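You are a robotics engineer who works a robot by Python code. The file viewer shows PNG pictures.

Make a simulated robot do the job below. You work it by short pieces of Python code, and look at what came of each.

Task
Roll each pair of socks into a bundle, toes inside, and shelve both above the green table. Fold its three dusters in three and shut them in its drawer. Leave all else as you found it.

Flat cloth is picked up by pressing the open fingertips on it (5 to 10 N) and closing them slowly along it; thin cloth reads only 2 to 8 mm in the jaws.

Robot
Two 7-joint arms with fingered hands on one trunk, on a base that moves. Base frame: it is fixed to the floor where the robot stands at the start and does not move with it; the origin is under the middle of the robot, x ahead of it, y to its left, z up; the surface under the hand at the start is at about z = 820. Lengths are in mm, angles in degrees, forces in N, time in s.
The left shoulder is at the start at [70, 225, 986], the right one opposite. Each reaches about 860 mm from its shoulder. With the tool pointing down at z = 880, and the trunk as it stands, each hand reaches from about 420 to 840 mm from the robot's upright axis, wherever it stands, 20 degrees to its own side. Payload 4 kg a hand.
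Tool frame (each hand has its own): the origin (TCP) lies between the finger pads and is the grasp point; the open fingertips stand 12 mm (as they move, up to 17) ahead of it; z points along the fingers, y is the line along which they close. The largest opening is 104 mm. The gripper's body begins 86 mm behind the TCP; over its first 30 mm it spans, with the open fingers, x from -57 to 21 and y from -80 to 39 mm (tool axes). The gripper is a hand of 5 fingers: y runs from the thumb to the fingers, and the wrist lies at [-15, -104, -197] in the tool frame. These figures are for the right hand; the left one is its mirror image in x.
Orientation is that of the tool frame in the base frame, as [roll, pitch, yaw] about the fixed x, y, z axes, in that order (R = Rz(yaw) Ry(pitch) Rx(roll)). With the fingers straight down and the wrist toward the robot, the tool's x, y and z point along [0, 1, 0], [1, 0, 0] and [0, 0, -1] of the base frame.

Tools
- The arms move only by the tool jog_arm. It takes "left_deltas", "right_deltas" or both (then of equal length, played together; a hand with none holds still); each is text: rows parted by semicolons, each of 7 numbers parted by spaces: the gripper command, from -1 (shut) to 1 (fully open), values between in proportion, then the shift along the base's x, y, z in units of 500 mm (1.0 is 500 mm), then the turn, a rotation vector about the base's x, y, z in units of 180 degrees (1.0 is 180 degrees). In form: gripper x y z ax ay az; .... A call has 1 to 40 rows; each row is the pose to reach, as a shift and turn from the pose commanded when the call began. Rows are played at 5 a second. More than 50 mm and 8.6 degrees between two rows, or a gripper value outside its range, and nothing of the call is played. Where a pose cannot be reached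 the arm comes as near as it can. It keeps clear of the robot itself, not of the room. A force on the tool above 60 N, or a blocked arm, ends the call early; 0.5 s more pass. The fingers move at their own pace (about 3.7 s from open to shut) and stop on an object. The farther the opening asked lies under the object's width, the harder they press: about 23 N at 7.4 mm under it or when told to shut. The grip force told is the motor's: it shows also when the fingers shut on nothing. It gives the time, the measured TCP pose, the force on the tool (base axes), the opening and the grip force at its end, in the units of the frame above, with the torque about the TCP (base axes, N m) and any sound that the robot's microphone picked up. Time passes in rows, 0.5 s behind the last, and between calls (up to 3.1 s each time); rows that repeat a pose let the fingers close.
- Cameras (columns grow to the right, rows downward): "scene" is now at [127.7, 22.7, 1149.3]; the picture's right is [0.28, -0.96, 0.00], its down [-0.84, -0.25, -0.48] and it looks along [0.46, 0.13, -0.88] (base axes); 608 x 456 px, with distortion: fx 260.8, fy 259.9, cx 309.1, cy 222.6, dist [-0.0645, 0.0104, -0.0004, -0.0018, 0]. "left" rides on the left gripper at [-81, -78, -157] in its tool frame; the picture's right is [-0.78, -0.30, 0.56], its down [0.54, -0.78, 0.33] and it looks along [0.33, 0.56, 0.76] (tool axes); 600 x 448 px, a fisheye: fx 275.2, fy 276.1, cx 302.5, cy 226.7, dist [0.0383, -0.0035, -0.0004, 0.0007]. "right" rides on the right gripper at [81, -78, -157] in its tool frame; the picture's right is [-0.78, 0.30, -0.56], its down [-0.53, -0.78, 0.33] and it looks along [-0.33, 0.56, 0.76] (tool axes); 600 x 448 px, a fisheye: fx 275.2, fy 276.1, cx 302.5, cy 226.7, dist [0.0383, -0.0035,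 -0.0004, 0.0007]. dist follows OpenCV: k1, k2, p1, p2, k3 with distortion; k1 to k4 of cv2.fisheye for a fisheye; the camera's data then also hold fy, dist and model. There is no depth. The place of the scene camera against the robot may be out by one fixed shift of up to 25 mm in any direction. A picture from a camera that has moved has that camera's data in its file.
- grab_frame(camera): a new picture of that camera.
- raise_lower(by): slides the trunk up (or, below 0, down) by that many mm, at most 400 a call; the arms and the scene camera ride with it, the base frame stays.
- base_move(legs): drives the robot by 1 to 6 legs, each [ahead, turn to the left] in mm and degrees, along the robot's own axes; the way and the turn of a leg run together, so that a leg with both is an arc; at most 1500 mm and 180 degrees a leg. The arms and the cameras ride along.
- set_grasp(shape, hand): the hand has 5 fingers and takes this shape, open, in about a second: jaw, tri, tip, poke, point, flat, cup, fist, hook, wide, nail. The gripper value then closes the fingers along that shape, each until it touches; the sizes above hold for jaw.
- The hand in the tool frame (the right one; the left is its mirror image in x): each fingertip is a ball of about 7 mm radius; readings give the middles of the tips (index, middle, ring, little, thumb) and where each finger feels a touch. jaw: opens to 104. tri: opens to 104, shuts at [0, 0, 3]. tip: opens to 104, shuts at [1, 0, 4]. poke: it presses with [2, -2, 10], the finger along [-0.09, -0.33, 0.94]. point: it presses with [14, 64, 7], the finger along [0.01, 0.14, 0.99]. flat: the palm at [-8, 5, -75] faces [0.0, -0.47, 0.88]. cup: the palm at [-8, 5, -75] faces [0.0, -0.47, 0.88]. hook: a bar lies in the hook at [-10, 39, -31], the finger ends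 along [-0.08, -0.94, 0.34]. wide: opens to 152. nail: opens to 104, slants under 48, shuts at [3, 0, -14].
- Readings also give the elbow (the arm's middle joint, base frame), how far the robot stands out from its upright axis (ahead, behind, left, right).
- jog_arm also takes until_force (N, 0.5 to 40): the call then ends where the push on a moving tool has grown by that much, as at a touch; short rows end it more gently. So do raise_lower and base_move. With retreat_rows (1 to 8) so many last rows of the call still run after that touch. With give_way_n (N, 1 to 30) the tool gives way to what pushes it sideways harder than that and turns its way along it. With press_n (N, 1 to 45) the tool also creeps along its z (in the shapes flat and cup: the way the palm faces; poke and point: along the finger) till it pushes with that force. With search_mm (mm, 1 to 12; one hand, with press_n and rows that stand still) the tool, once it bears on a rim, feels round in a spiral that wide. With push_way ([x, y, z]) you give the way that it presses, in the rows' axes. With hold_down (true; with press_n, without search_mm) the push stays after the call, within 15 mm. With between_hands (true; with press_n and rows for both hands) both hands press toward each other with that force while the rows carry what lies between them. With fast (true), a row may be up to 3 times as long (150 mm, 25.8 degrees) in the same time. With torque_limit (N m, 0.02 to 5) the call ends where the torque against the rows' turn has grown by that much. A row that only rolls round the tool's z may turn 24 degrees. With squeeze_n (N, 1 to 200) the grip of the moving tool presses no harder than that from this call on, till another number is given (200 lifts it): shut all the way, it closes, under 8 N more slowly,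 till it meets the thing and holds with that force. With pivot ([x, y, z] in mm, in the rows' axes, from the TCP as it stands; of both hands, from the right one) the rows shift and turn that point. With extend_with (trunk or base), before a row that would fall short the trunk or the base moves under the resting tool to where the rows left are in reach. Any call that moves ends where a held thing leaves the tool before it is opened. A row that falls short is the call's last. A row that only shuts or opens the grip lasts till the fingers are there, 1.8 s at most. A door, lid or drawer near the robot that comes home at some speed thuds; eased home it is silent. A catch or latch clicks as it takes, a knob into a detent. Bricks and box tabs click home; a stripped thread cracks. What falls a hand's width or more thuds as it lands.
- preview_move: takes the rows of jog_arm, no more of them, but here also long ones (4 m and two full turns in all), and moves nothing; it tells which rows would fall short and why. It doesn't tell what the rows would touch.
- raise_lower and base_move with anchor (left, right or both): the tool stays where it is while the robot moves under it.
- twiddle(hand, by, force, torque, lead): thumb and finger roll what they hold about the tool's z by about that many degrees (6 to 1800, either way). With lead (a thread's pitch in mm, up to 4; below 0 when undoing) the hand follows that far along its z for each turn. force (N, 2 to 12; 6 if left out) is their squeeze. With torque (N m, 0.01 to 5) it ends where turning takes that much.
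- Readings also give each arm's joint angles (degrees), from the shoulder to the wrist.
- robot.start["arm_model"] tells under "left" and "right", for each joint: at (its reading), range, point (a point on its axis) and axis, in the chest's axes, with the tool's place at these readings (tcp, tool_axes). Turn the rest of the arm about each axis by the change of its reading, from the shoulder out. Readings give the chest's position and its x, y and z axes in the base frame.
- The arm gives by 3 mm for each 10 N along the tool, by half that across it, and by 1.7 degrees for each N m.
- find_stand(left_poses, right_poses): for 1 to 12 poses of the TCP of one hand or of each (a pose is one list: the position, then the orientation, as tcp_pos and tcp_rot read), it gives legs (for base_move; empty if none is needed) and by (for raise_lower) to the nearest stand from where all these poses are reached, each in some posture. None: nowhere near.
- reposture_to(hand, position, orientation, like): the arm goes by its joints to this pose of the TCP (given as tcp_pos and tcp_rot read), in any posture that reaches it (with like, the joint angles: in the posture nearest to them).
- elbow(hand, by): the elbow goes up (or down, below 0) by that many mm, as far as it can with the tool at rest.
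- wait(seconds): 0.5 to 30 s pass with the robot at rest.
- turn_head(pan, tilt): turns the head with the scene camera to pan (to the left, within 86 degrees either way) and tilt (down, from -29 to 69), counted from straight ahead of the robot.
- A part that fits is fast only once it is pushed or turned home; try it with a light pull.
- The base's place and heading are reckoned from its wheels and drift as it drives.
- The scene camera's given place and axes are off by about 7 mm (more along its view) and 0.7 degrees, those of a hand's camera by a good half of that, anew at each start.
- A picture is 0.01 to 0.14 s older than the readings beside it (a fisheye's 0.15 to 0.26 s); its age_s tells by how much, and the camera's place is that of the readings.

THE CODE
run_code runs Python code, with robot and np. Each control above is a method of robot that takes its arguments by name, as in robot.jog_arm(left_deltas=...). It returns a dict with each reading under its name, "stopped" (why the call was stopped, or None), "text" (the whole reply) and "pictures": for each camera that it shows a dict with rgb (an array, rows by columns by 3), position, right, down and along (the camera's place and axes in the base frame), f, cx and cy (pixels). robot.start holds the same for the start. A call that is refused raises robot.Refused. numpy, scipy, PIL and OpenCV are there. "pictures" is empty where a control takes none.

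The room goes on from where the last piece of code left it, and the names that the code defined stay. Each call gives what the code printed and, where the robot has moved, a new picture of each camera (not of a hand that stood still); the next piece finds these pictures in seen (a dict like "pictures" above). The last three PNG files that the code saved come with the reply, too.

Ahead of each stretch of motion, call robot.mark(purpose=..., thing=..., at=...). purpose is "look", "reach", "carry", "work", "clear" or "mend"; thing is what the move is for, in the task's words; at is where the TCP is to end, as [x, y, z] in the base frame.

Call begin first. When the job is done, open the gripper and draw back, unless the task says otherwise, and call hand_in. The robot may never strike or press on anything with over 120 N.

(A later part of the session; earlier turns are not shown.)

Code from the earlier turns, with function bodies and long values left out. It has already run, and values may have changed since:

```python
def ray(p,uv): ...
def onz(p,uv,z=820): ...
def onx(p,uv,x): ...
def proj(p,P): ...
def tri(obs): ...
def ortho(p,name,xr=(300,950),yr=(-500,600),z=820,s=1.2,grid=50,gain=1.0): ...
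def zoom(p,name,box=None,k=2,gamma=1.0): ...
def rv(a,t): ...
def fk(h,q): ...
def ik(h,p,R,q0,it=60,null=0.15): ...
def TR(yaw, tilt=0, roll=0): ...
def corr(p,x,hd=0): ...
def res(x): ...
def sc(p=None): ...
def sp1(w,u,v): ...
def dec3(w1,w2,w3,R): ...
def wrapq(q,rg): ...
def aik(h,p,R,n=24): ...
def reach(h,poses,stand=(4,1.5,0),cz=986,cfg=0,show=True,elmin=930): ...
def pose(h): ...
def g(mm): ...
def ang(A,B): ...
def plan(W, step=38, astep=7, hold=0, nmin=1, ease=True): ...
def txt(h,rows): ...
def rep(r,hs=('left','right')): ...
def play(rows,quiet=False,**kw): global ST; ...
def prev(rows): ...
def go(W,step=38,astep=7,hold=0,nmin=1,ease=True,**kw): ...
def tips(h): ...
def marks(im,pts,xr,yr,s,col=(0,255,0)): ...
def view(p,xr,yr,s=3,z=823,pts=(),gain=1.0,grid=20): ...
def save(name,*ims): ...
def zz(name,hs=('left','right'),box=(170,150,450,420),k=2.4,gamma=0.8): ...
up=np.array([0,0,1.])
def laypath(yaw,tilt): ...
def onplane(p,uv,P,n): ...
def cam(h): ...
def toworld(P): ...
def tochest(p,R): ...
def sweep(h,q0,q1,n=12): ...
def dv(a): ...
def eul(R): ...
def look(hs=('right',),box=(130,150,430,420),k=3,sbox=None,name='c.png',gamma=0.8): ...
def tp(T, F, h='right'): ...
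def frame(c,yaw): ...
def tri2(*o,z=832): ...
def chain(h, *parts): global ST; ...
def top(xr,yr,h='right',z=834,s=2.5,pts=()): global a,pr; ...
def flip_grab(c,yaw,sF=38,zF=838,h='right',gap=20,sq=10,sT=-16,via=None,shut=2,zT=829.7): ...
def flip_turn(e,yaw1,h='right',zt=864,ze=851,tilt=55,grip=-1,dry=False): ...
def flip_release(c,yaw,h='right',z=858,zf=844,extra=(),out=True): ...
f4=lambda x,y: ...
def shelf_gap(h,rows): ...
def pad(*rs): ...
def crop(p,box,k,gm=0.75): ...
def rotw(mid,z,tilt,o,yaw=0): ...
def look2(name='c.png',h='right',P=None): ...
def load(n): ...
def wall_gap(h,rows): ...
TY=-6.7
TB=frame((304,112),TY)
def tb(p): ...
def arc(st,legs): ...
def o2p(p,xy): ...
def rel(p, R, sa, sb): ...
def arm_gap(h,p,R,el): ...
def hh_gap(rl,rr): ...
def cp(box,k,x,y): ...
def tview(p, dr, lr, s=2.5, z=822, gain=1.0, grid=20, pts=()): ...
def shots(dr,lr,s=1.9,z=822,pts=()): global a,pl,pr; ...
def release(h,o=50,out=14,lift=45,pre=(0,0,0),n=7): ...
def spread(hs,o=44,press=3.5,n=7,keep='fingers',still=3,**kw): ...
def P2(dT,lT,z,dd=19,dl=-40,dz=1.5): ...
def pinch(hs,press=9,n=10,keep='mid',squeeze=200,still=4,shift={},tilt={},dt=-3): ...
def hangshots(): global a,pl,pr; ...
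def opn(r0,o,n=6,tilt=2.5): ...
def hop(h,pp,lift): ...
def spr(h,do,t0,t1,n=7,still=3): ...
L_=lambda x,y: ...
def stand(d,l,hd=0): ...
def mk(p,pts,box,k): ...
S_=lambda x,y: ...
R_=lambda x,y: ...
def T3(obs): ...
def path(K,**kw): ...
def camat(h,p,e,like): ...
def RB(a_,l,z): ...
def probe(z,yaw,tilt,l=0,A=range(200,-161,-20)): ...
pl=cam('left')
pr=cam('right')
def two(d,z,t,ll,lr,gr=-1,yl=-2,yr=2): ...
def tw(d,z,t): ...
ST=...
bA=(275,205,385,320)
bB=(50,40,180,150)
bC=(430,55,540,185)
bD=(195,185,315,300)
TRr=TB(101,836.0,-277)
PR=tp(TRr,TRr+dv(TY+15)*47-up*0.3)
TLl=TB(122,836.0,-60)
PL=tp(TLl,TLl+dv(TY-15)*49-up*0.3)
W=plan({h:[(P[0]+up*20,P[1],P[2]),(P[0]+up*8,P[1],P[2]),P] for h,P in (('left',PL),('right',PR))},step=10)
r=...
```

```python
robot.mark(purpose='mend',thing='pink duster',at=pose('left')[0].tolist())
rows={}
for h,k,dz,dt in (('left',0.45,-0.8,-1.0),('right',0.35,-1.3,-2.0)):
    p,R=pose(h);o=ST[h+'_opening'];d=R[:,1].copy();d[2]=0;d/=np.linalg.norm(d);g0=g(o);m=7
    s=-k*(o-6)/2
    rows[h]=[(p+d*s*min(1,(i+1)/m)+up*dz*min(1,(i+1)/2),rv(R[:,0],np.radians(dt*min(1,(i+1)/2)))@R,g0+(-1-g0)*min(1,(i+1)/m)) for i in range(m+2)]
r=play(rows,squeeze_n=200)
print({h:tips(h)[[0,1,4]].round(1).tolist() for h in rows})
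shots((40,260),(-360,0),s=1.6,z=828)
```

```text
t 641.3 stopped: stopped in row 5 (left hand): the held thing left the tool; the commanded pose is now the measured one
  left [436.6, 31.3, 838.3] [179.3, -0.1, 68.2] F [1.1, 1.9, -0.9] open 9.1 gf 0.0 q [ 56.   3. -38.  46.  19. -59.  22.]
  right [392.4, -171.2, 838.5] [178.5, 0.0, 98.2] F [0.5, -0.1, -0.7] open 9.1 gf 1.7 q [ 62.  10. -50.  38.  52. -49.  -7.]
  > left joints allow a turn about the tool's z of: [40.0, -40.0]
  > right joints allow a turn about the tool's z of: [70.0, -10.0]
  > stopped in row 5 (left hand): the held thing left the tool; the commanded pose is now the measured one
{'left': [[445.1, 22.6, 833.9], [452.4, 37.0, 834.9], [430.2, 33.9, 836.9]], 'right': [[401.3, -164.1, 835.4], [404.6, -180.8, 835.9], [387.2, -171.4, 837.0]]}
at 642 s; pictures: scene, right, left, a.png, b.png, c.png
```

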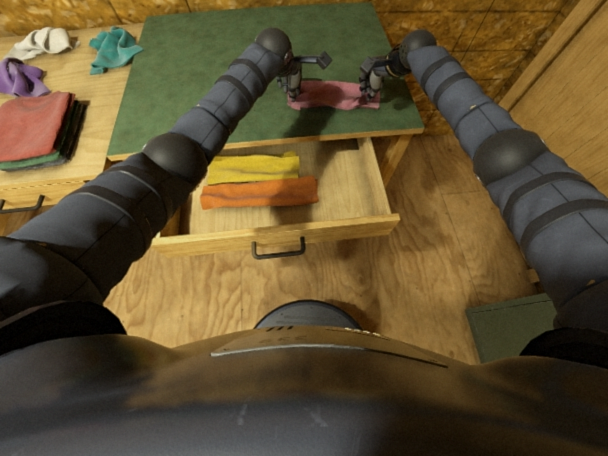

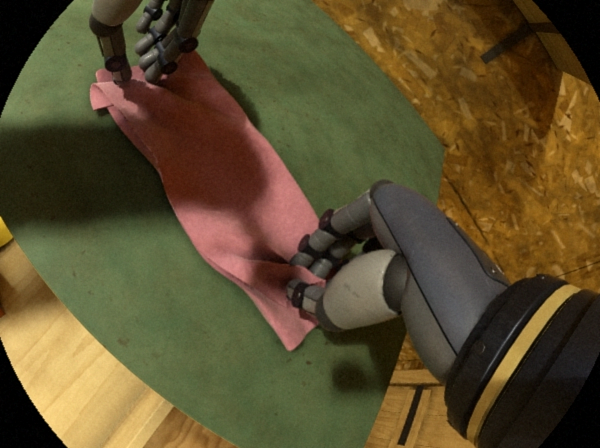

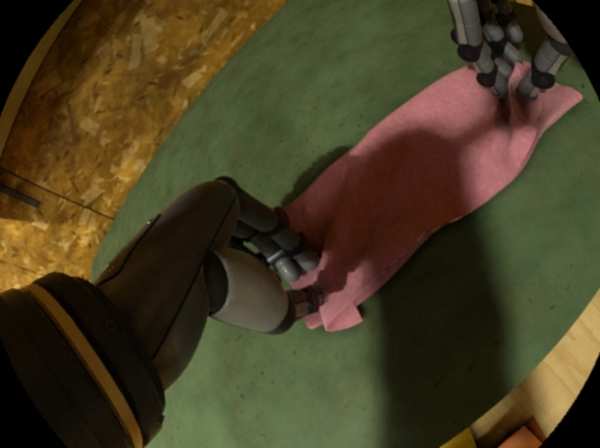

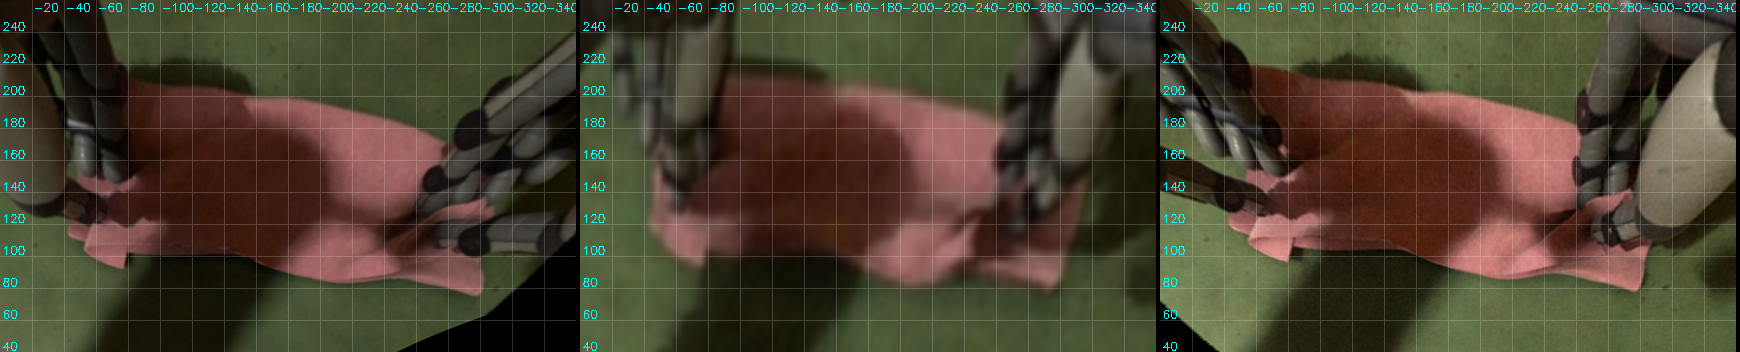

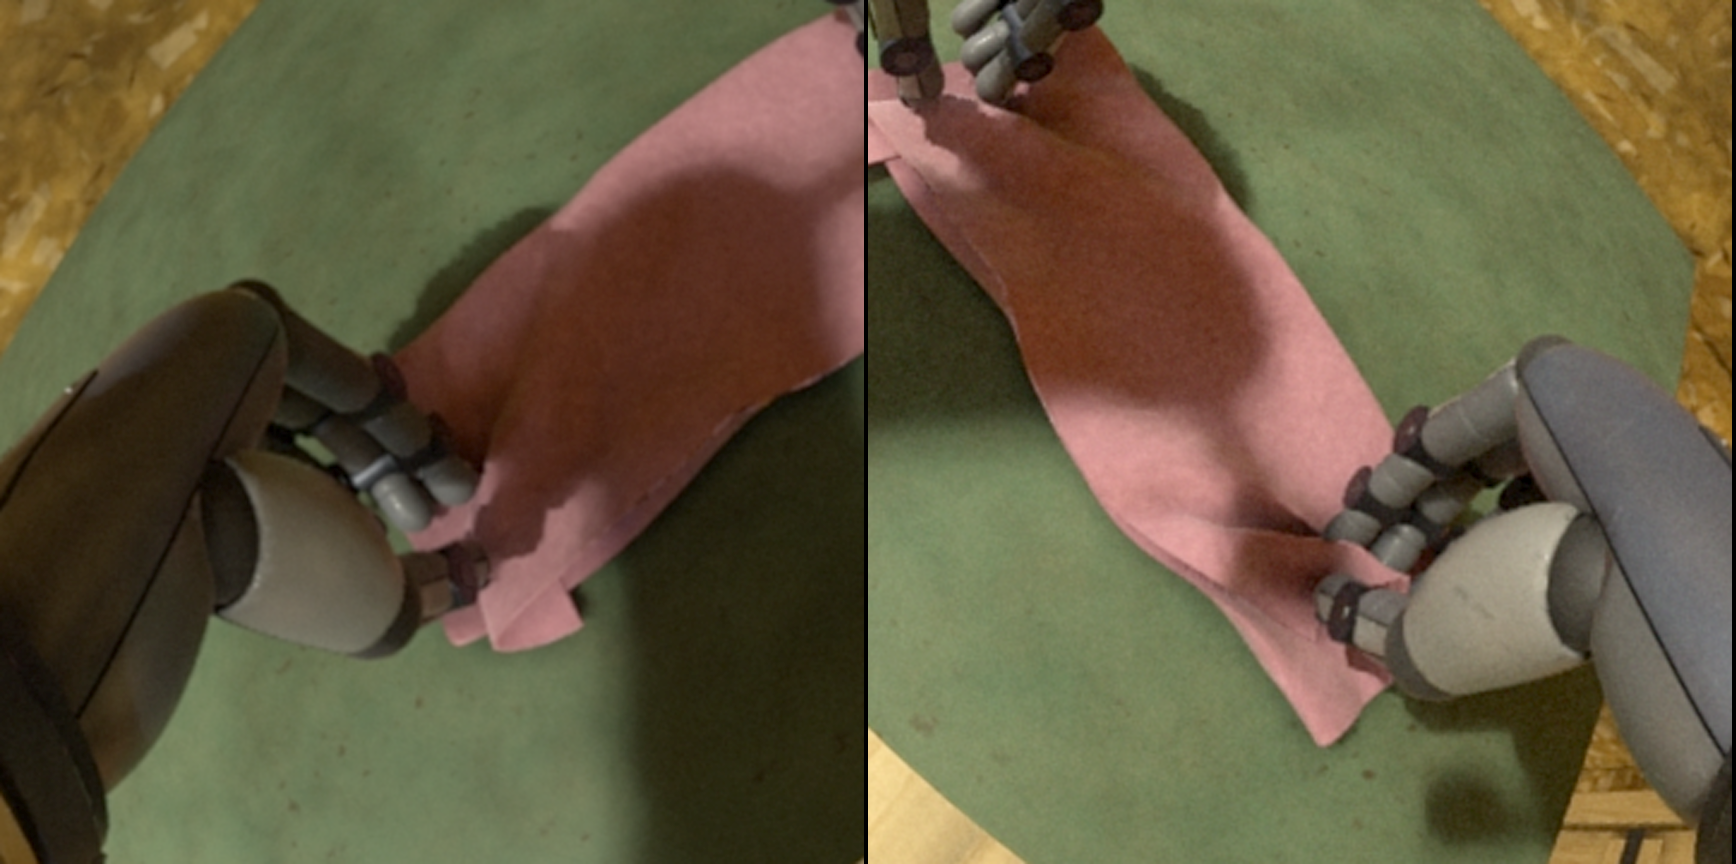

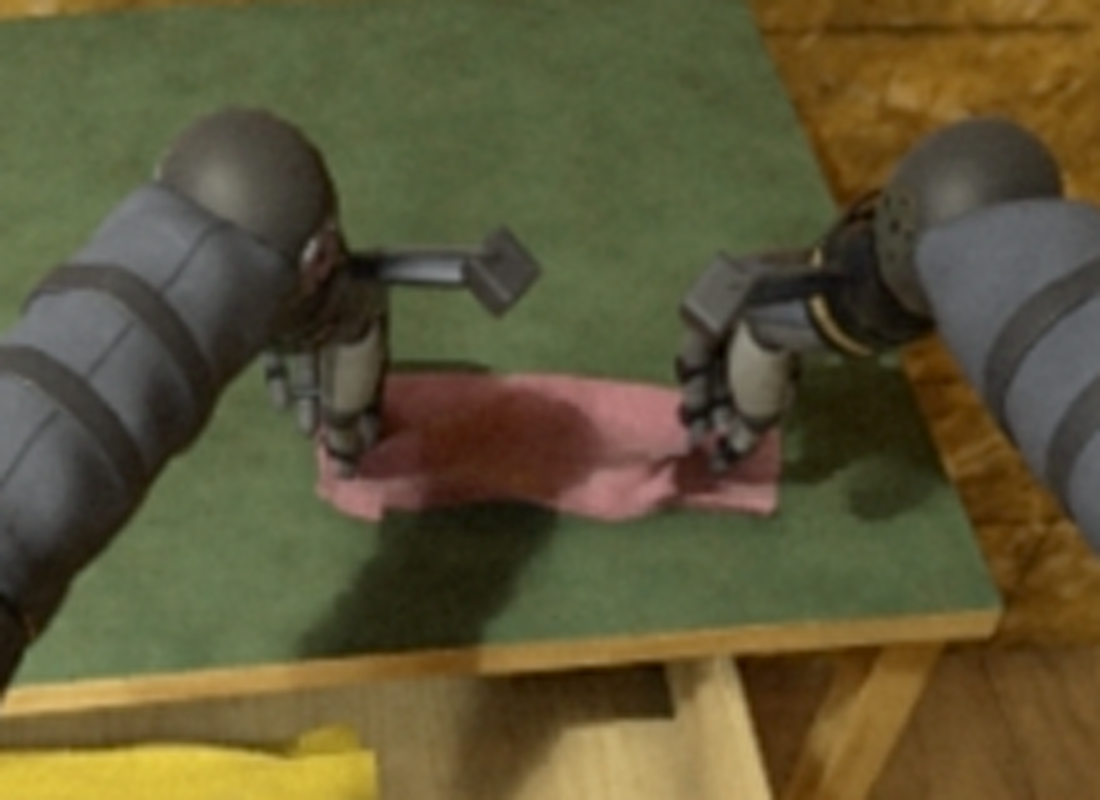

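```python
save('b.png',crop(pl,(250,220,390,350),6,0.6),crop(pr,(70,20,210,150),6,0.6))
save('a.png',crop(pr,(230,220,370,360),6,0.6),crop(pl,(450,20,590,160),6,0.6))
print(ST['text'])
```

```text
time_s: 641.3
left_tcp_pos: [436.6, 31.3, 838.3]
left_tcp_rot: [179.3, -0.1, 68.2]
left_ft_force: [1.1, 1.9, -0.9]
left_ft_torque: [-0.51, 0.04, -0.14]
left_opening: 9.1
left_grip_force: 0.0
left_shape: jaw
left_fingertips: [[-4.9, 11.1, 4.5], [11.2, 12.5, 3.6], [27.9, 9.0, 0.7], [41.8, 10.8, -12.3], [0.0, -6.9, 1.3]]
left_joint angles: [56.1, 2.7, -38.5, 46.2, 19.1, -58.6, 22.2]
left_elbow: [100.0, 279.0, 1030.0]
right_tcp_pos: [392.4, -171.2, 838.5]
right_tcp_rot: [178.5, 0.0, 98.2]
right_ft_force: [0.5, -0.1, -0.7]
right_ft_torque: [-0.05, 0.09, 0.11]
right_opening: 9.1
right_grip_force: 1.7
right_shape: jaw
right_fingertips: [[5.8, 9.7, 3.4], [-11.2, 10.6, 2.9], [-27.7, 7.3, 0.3], [-43.4, 8.9, -12.5], [0.5, -5.2, 1.4]]
right_joint angles: [62.5, 10.4, -50.4, 38.1, 51.8, -48.9, -6.9]
right_elbow: [-24.0, -203.0, 1061.0]
left joints allow a turn about the tool's z of: [40.0, -40.0]
right joints allow a turn about the tool's z of: [70.0, -10.0]
trunk travel left (down, up): [-696.0, 244.0]
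robot x, y, heading: [-302.0, 153.9, -16.3]
stands out: [810.0, 270.0, 310.0, 350.0]
chest position: [-301.2, 157.1, 1200.9]
chest axes: [[0.9612, -0.2759, -0.0002], [0.2759, 0.9612, 0.0001], [0.0002, -0.0001, 1.0]]
head pan, tilt: [3.1, 65.9]
stopped in row 5 (left hand): the held thing left the tool; the commanded pose is now the measured one
at 642 s; pictures: b.png, a.png
```

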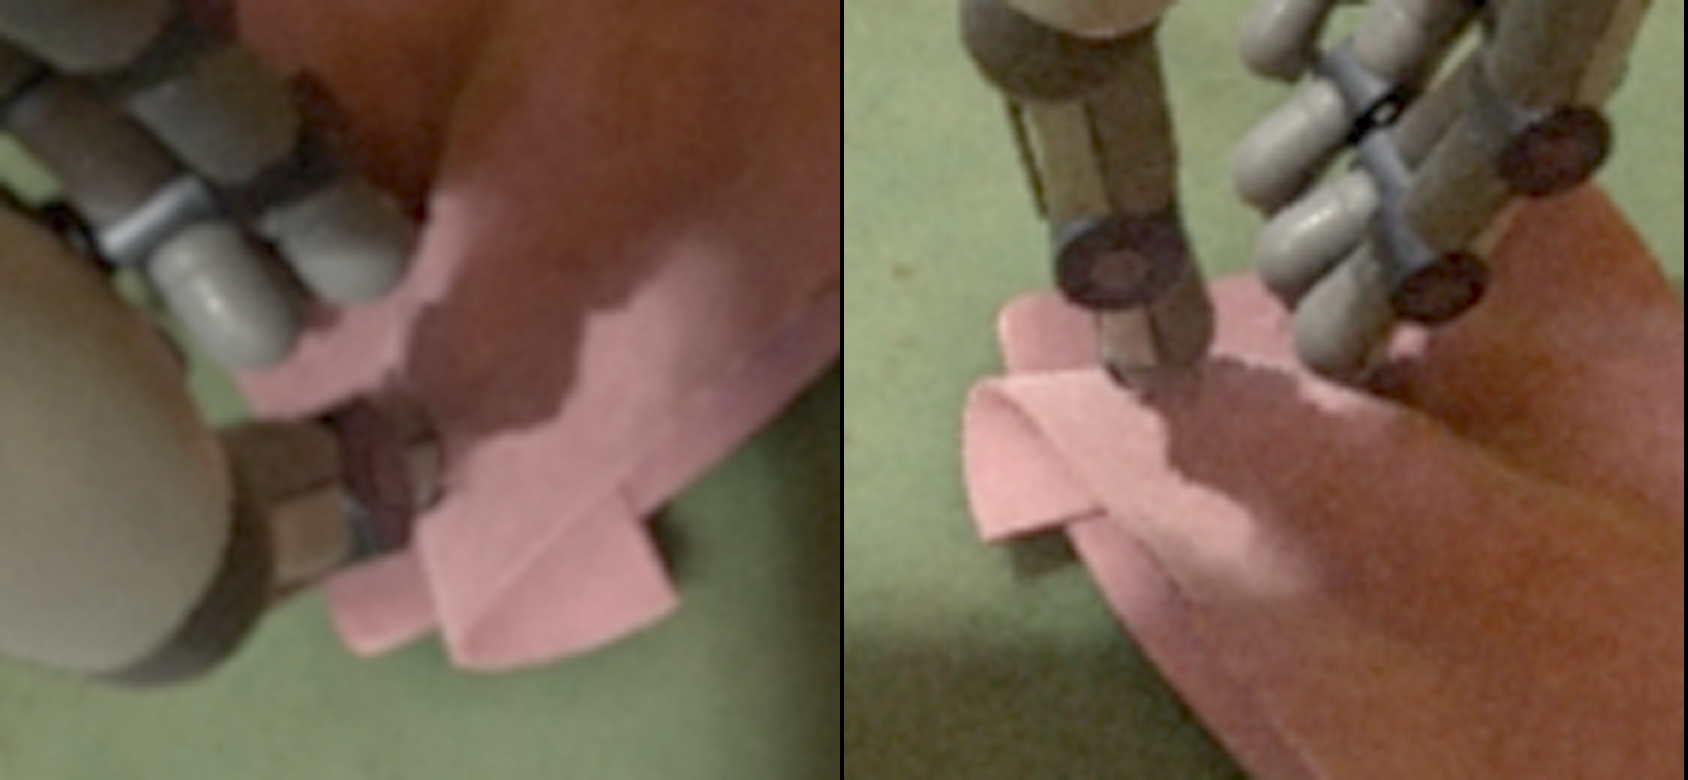

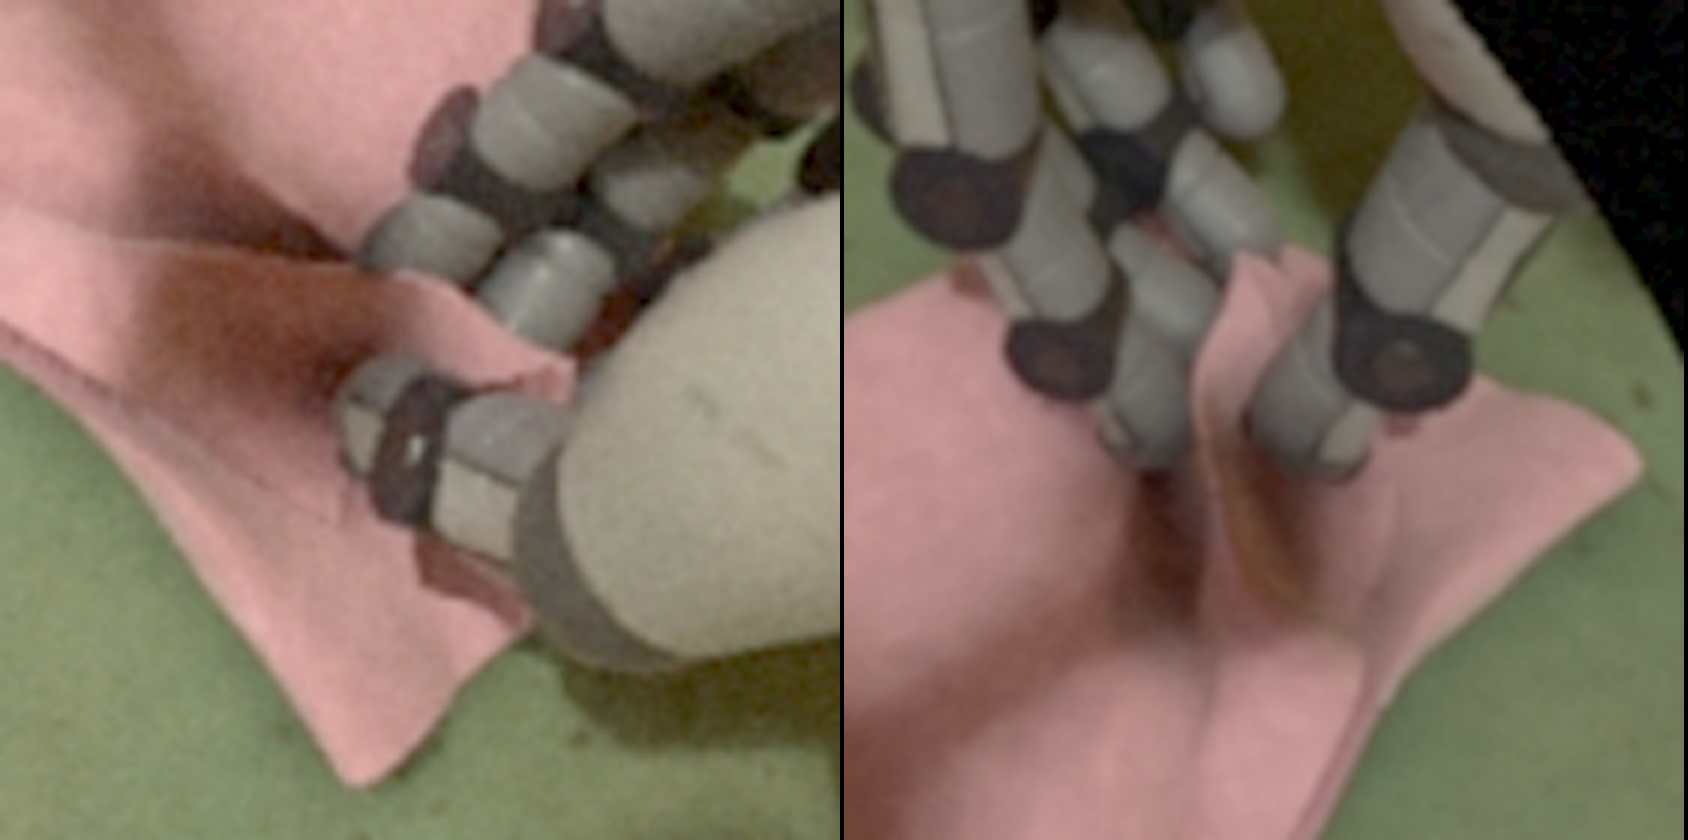

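```python
bL=(250,220,390,350);bR=(70,20,210,150)
def LRpt(l,r): return T3([(pl,cp(bL,6,*l)),(pr,cp(bR,6,r[0]-844,r[1]))])
print('flap corner');c1=LRpt((678,603),(985,541))
print('flap edge under top');c2=LRpt((617,487),(1103,512))
print('apex');c3=LRpt((457,662),(975,400))
print('near crease corner');c4=LRpt((355,648),(1003,312))
print('top fold by thumb');c5=LRpt((420,522),(1100,370))
print('thumb',tb(tips('left')[4]),'index',tb(tips('left')[0]),'middle',tb(tips('left')[1]))
print('right thumb',tb(tips('right')[4]),'index',tb(tips('right')[0]),'middle',tb(tips('right')[1]))
print(proj(pl,tips('left')[[0,1,4]]),proj(pr,tips('left')[[0,1,4]]))
save('a.png',*[tview(p,(70,190),(-150,-20),6,830,gain=1.3,grid=10,pts=tips('left')[[0,1,4]]) for p in (pl,pr)])
```

```text
flap corner
[ 96.  -76.5] 824 [2.4, 2.4]
flap edge under top
[112.6 -78.1] 821 [2.7, 2.7]
apex
[109.9 -48.9] 819 [2.2, 2.2]
near crease corner
[117.5 -41.8] 826 [2.4, 2.4]
top fold by thumb
[125.3 -56.4] 823 [2.3, 2.3]
thumb [134.5 -62.9] index [150.6 -72.3] middle [156.1 -57.1]
right thumb [ 115.7 -271.8] index [ 128.8 -262.8] middle [ 134. -279.]
[[307.2 261.1]
 [289.2 269.8]
 [307.1 285.3]] [[147.   73.2]
 [143.   60.1]
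 [125.   69.7]]
at 642 s; pictures: a.png
```

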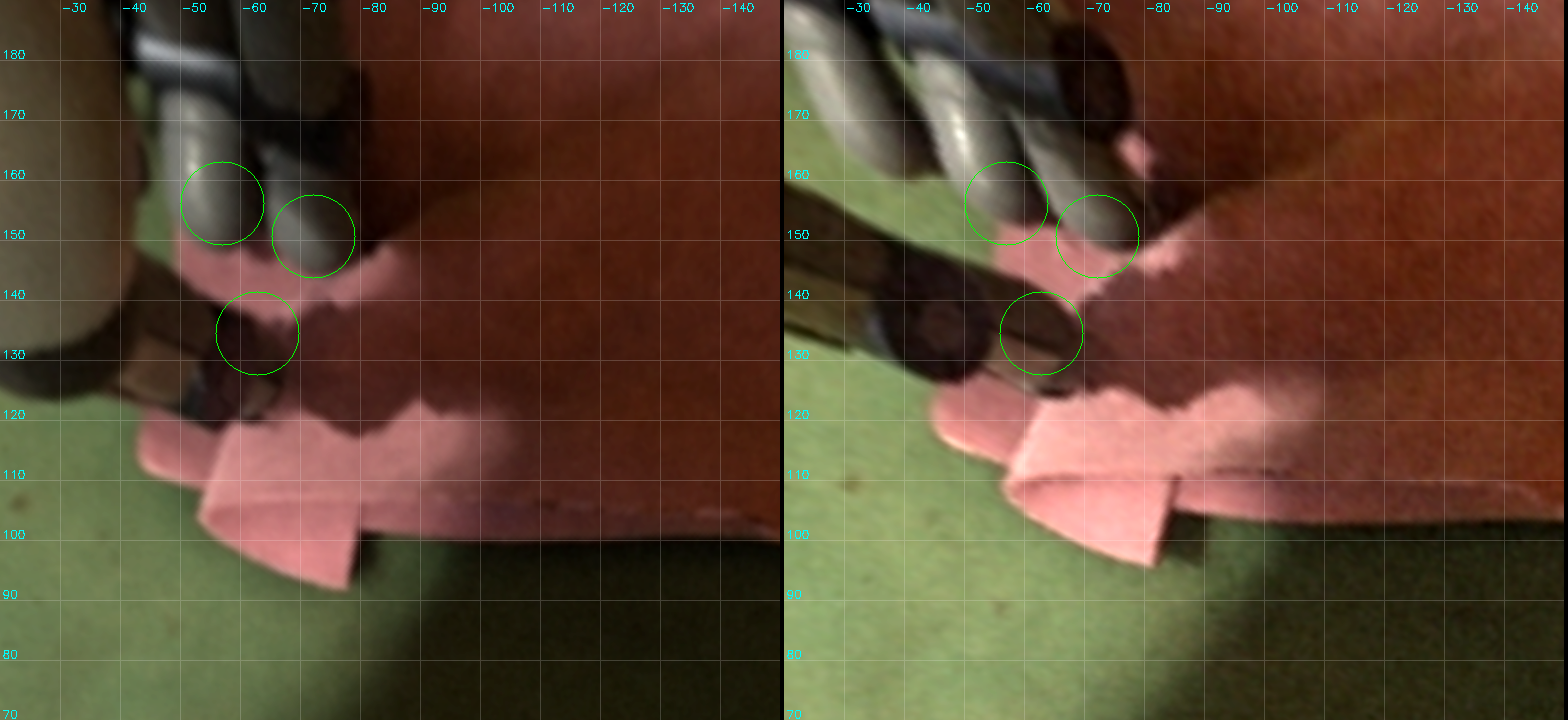

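```python
def thumb_pose(d,z,l,yaw,tilt,o):
    R=TR(TY+yaw,tilt);return (TB(d,z,l)-R@np.array([0,-(o/2+7),2.]),R,g(o))
pR,RR=pose('right');pL,RL=pose('left')
rr=[(pR,RR,-0.95),(pR,RR,-1),(pR,RR,-1),(pR,RR,-1)]
rr+=chain('right',([(pR+up*20,RR,-1),(pR+up*62+dv(TY)*6,TR(TY+18,0),-1)],dict(step=12)))
rr=[(p,R,-1 if i>0 else gg) for i,(p,R,gg) in enumerate(rr)]
rl=chain('left',([(pL+up*8,RL,g(20)),(pL+up*32-dv(TY)*12,TR(TY-17,-8),g(28)),thumb_pose(70,862,-130,-27,-28,36),thumb_pose(52,845,-188,-33,-42,38)],dict(step=18,astep=5)))
rl,rr=pad(rl,rr)
print(len(rl),hh_gap(rl,rr))
reach('left',[x[:2] for x in (rl[-1],thumb_pose(120,839,-205,-33,-42,38),thumb_pose(130,839,-55,-15,-42,30))],stand=tuple(ST['robot x, y, heading']),cz=1200)
print(hh_gap([thumb_pose(120,842,-215,-33,-42,38)],[rr[-1]]))
prev({'left':rl,'right':rr});
```

```text
12 42
left [348. -92. 864.] d 541 q [ 60.  15. -91.  72. -30. -37. 103.] margin 38 elbow [ 112.  336. 1038.]
left [ 413. -117.  858.] d 604 q [ 60.   5. -84.  47. -40. -21. 111.] margin 28 elbow [ 102.  274. 1037.]
left [441.  37. 855.] d 551 q [ 59.  24. -88.  69. -28. -42. 107.] margin 47 elbow [ 112.  383. 1042.]
15
12 rows: every row is in reach
left fingertips at the last pose, as now bent (base frame): [[352.0, -104.0, 869.0], [363.0, -91.0, 869.0], [372.0, -76.0, 872.0], [376.0, -61.0, 882.0], [341.0, -87.0, 853.0]]
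right fingertips at the last pose, as now bent (base frame): [[408.0, -164.0, 898.0], [411.0, -180.0, 897.0], [410.0, -198.0, 901.0], [415.0, -212.0, 913.0], [388.0, -174.0, 898.0]]
at 642 s; pictures: scene
```

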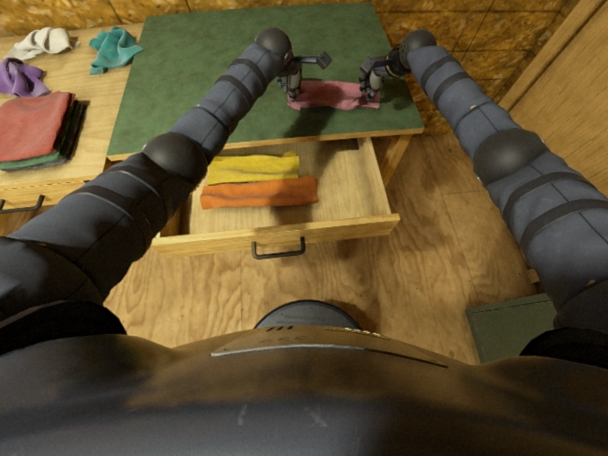

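```python
robot.mark(purpose='mend',thing='pink duster',at=rr[-1][0].tolist())
r=play({'left':rl,'right':rr})
shots((20,240),(-340,0),s=1.6,z=828)
```

```text
t 644.7 stopped: None
  left [347.6, -92.1, 864.0] [137.8, -0.1, 50.3] F [0.3, 2.6, 0.0] open 37.2 gf 0.0 q [ 30.   0. -38.  72. -17. -21.  35.]
  right [398.2, -171.6, 900.9] [179.8, 0.0, 101.2] F [0.2, 0.3, -3.0] open 0.0 gf 22.7 q [ 68.  11. -49.  39.  54. -57. -10.]
  > left joints allow a turn about the tool's z of: [160.0, -10.0]
  > right joints allow a turn about the tool's z of: [70.0, -10.0]
at 645 s; pictures: scene, right, left, a.png, b.png, c.png
```

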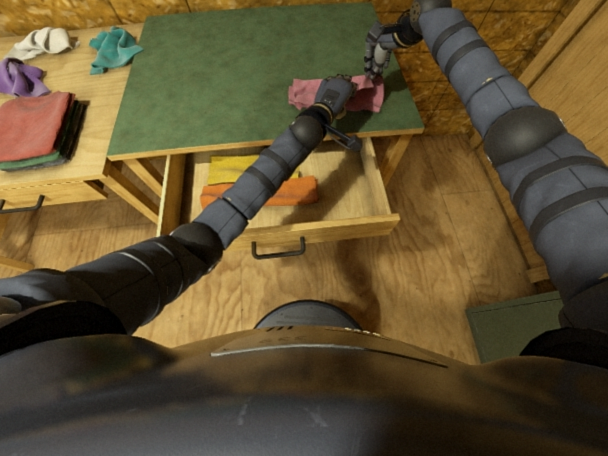

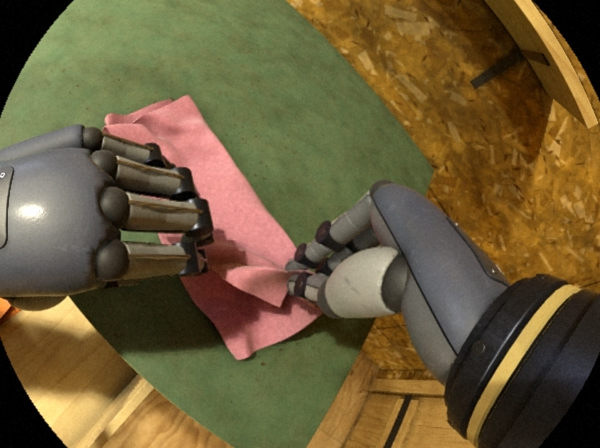

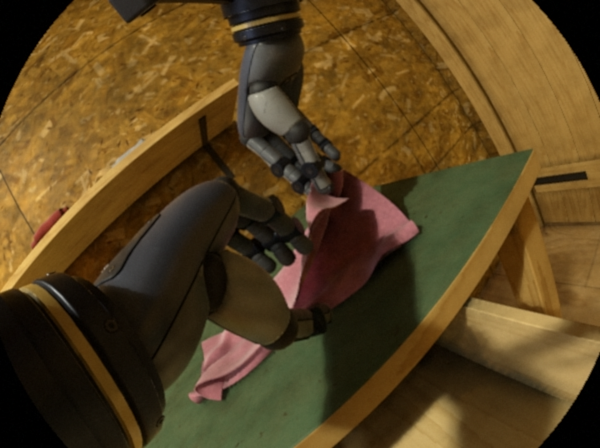

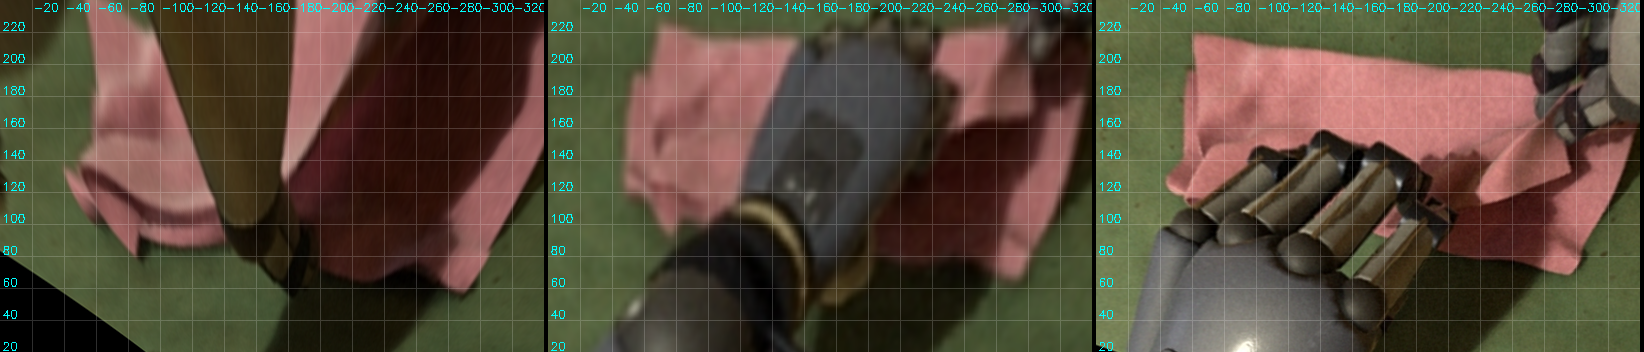

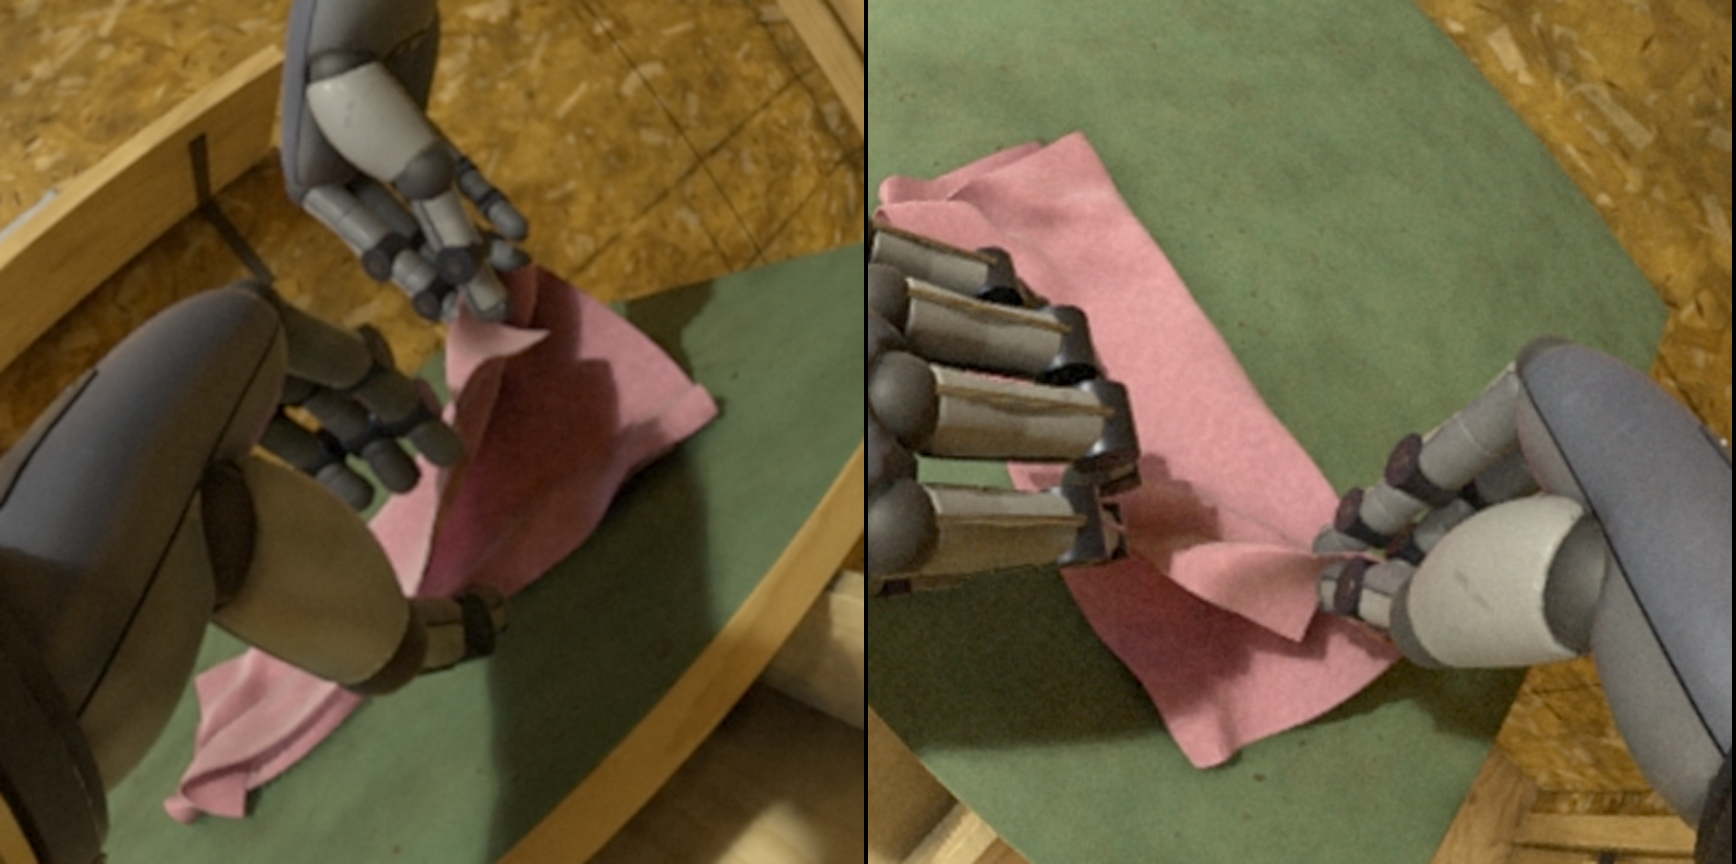

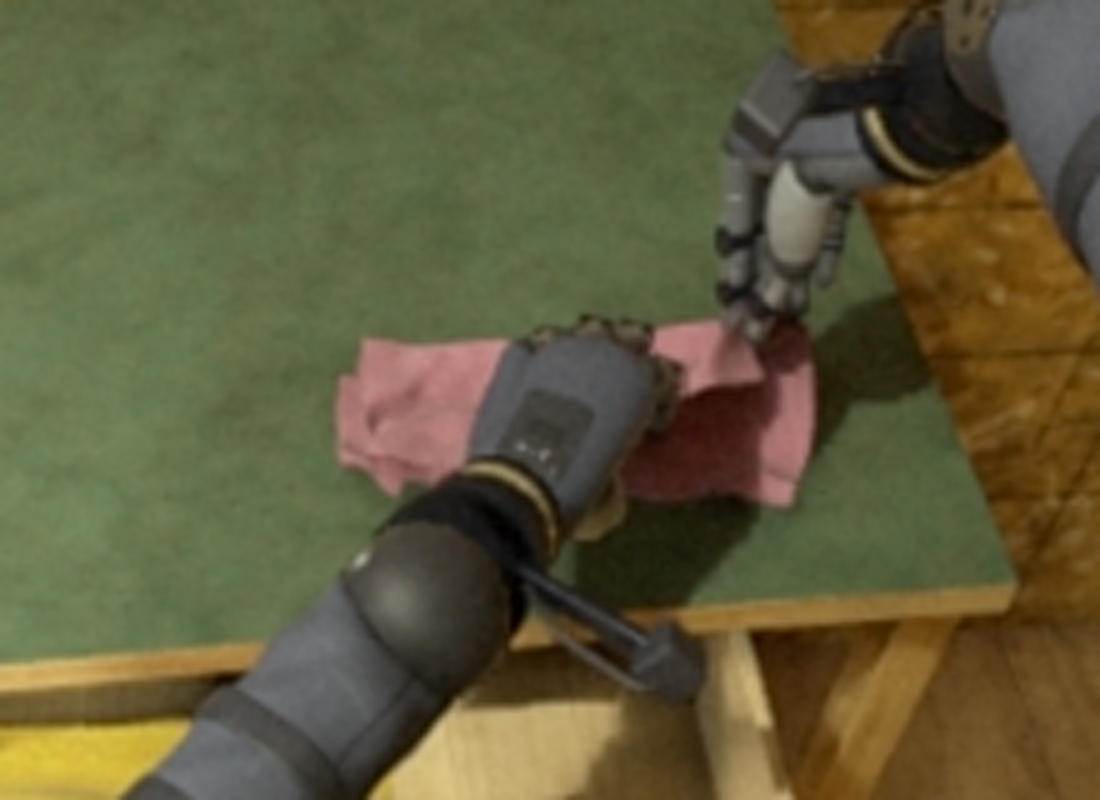

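```python
bL=(120,60,480,420);bR=(100,40,460,400)
def LR2(l,r): return T3([(pl,cp(bL,2.4,*l)),(pr,cp(bR,2.4,r[0]-868,r[1]))])
print('corner');LR2((549,331),(1302,640))
print('near crease right');LR2((718,412),(1205,767))
print('left near crease corner');LR2((168,805),(884,180))
def ondepth(p,uv,D):
    d=ray(p,np.array(uv,float).reshape(-1,2))[0];n=dv(TY);t=(TB(D,0,0)@n-p['position']@n)/(d@n);X=p['position']+d*t;return tb(X)[1],round(X[2])
for xy in [(500,358),(470,385),(455,430),(440,490),(428,560),(420,596),(340,686),(290,722),(240,758),(190,775)]:
    print(xy,[ondepth(pl,cp(bL,2.4,*xy),D) for D in (90,105,120)])
save('a.png',crop(pl,(250,160,430,340),5,0.55),crop(pl,(170,290,330,420),5,0.6))
save('b.png',crop(pr,(150,190,340,380),5,0.7))
print(pl['position'],tb(pl['position']))
```

```text
corner
[ 112.3 -281.4] 874 [0.4, 0.4]
near crease right
[  72.6 -300.9] 819 [0.4, 0.4]
left near crease corner
[123.7 -45.7] 830 [0.2, 0.2]
(500, 358) [(np.float64(-251.1), 884), (np.float64(-256.5), 881), (np.float64(-261.9), 878)]
(470, 385) [(np.float64(-237.0), 884), (np.float64(-241.4), 881), (np.float64(-245.8), 878)]
(455, 430) [(np.float64(-223.6), 876), (np.float64(-227.0), 872), (np.float64(-230.4), 868)]
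(440, 490) [(np.float64(-207.1), 864), (np.float64(-209.3), 860), (np.float64(-211.5), 855)]
(428, 560) [(np.float64(-189.1), 849), (np.float64(-190.0), 843), (np.float64(-190.8), 838)]
(420, 596) [(np.float64(-179.2), 842), (np.float64(-179.3), 835), (np.float64(-179.4), 829)]
(340, 686) [(np.float64(-138.9), 837), (np.float64(-136.1), 830), (np.float64(-133.3), 823)]
(290, 722) [(np.float64(-118.0), 839), (np.float64(-113.7), 832), (np.float64(-109.3), 826)]
(240, 758) [(np.float64(-96.3), 840), (np.float64(-90.4), 834), (np.float64(-84.5), 828)]
(190, 775) [(np.float64(-79.1), 847), (np.float64(-71.9), 841), (np.float64(-64.8), 835)]
[168.9 -50.7 927.9] [-115.2 -177.4]
at 645 s; pictures: a.png, b.png
```

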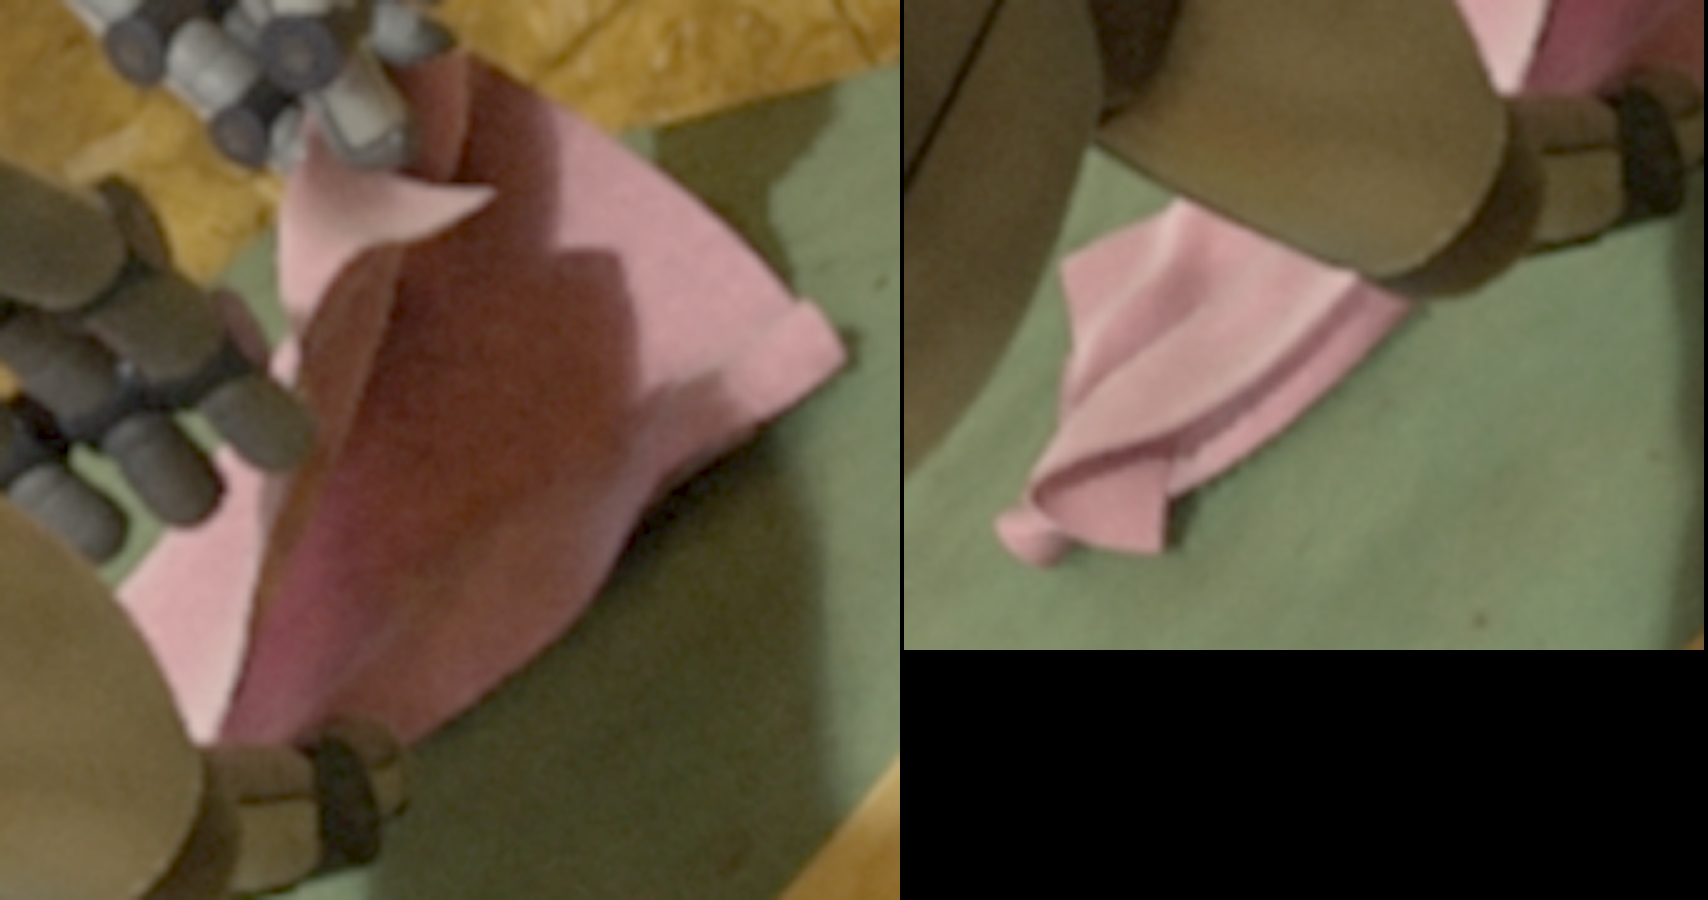

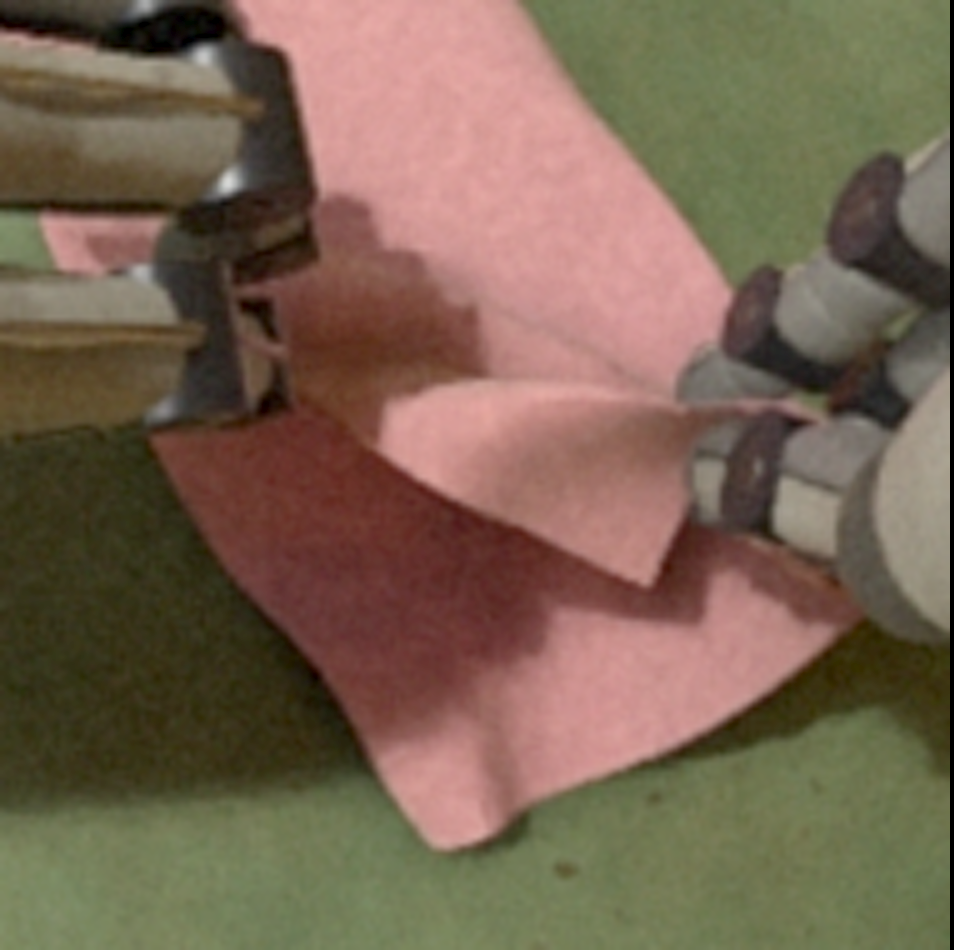

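```python
W=[thumb_pose(85,844,-202,-24,-46,46),thumb_pose(112,843,-207,-17,-48,48),thumb_pose(129,842,-199,-9,-50,46),thumb_pose(137,840,-170,1,-50,40),thumb_pose(141,839.5,-125,6,-50,34)]
rl=chain('left',(W,dict(step=14,astep=4)))
cur=[(pose('right')[0],pose('right')[1],-1)]*len(rl)
print(len(rl),[hh_gap([x],cur[:1]) for x in rl])
print([ (tb(p+R@np.array([0,-((gg+1)*26+7),2])).tolist(),round((p+R@np.array([0,-((gg+1)*26+7),2]))[2],1)) for p,R,gg in rl])
prev({'left':rl});print(ST['left_elbow'])
```

```text
15 [53, 48, 44, 35, 29, 28, 29, 33, 41, 53, 66, 73, 74, 76, 77]
[([57.0, -190.6], np.float64(845.1)), ([66.4, -195.3], np.float64(845.0)), ([77.8, -199.8], np.float64(844.6)), ([89.8, -203.2], np.float64(843.9)), ([103.2, -206.1], np.float64(843.4)), ([114.2, -206.9], np.float64(843.0)), ([122.7, -204.0], np.float64(842.6)), ([129.0, -199.0], np.float64(842.0)), ([132.9, -190.7], np.float64(841.5)), ([135.5, -178.7], np.float64(840.4)), ([137.5, -166.6], np.float64(839.9)), ([139.1, -154.4], np.float64(839.5)), ([140.3, -141.9], np.float64(839.4)), ([140.9, -130.9], np.float64(839.4)), ([141.0, -125.0], np.float64(839.5))]
15 rows: every row is in reach
left fingertips at the last pose, as now bent (base frame): [[463.0, -35.0, 877.0], [463.0, -18.0, 877.0], [461.0, -1.0, 880.0], [452.0, 13.0, 888.0], [428.0, -29.0, 837.0]]
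[-1.0, 294.0, 925.0]
at 645 s; pictures: scene
```

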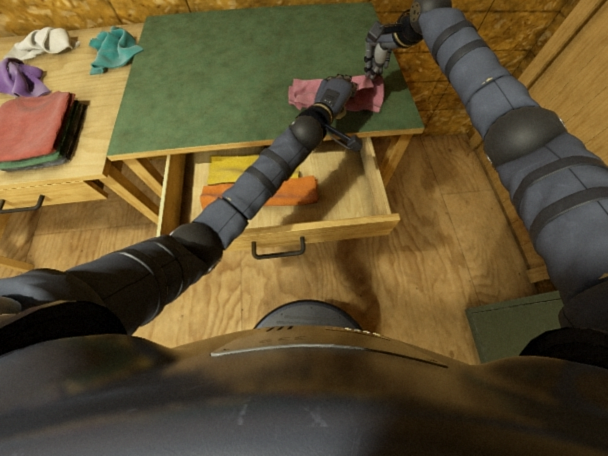

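```python
robot.mark(purpose='mend',thing='pink duster',at=rl[-1][0].tolist())
r=play({'left':rl[:9]},until_force=8)
print(ST['left_elbow'],tb(tips('left')[4]),tips('left')[4][2])
a=sc();pl=cam('left');pr=cam('right')
save('b.png',crop(pl,(150,100,450,420),2.7,0.6),crop(pr,(60,60,400,380),2.7))
```

```text
t 650.1 stopped: None
  left [430.4, -96.5, 864.6] [130.1, 0.2, 77.9] F [-0.4, -0.9, -1.4] open 44.5 gf 0.0 q [ 55.  -9. -78.  34. -46. -50. 112.]
  > left joints allow a turn about the tool's z of: [120.0, -10.0]
[65.0, 210.0, 1021.0] [ 132.5 -191.6] 839.1230774927651
at 651 s; pictures: scene, left, b.png
```

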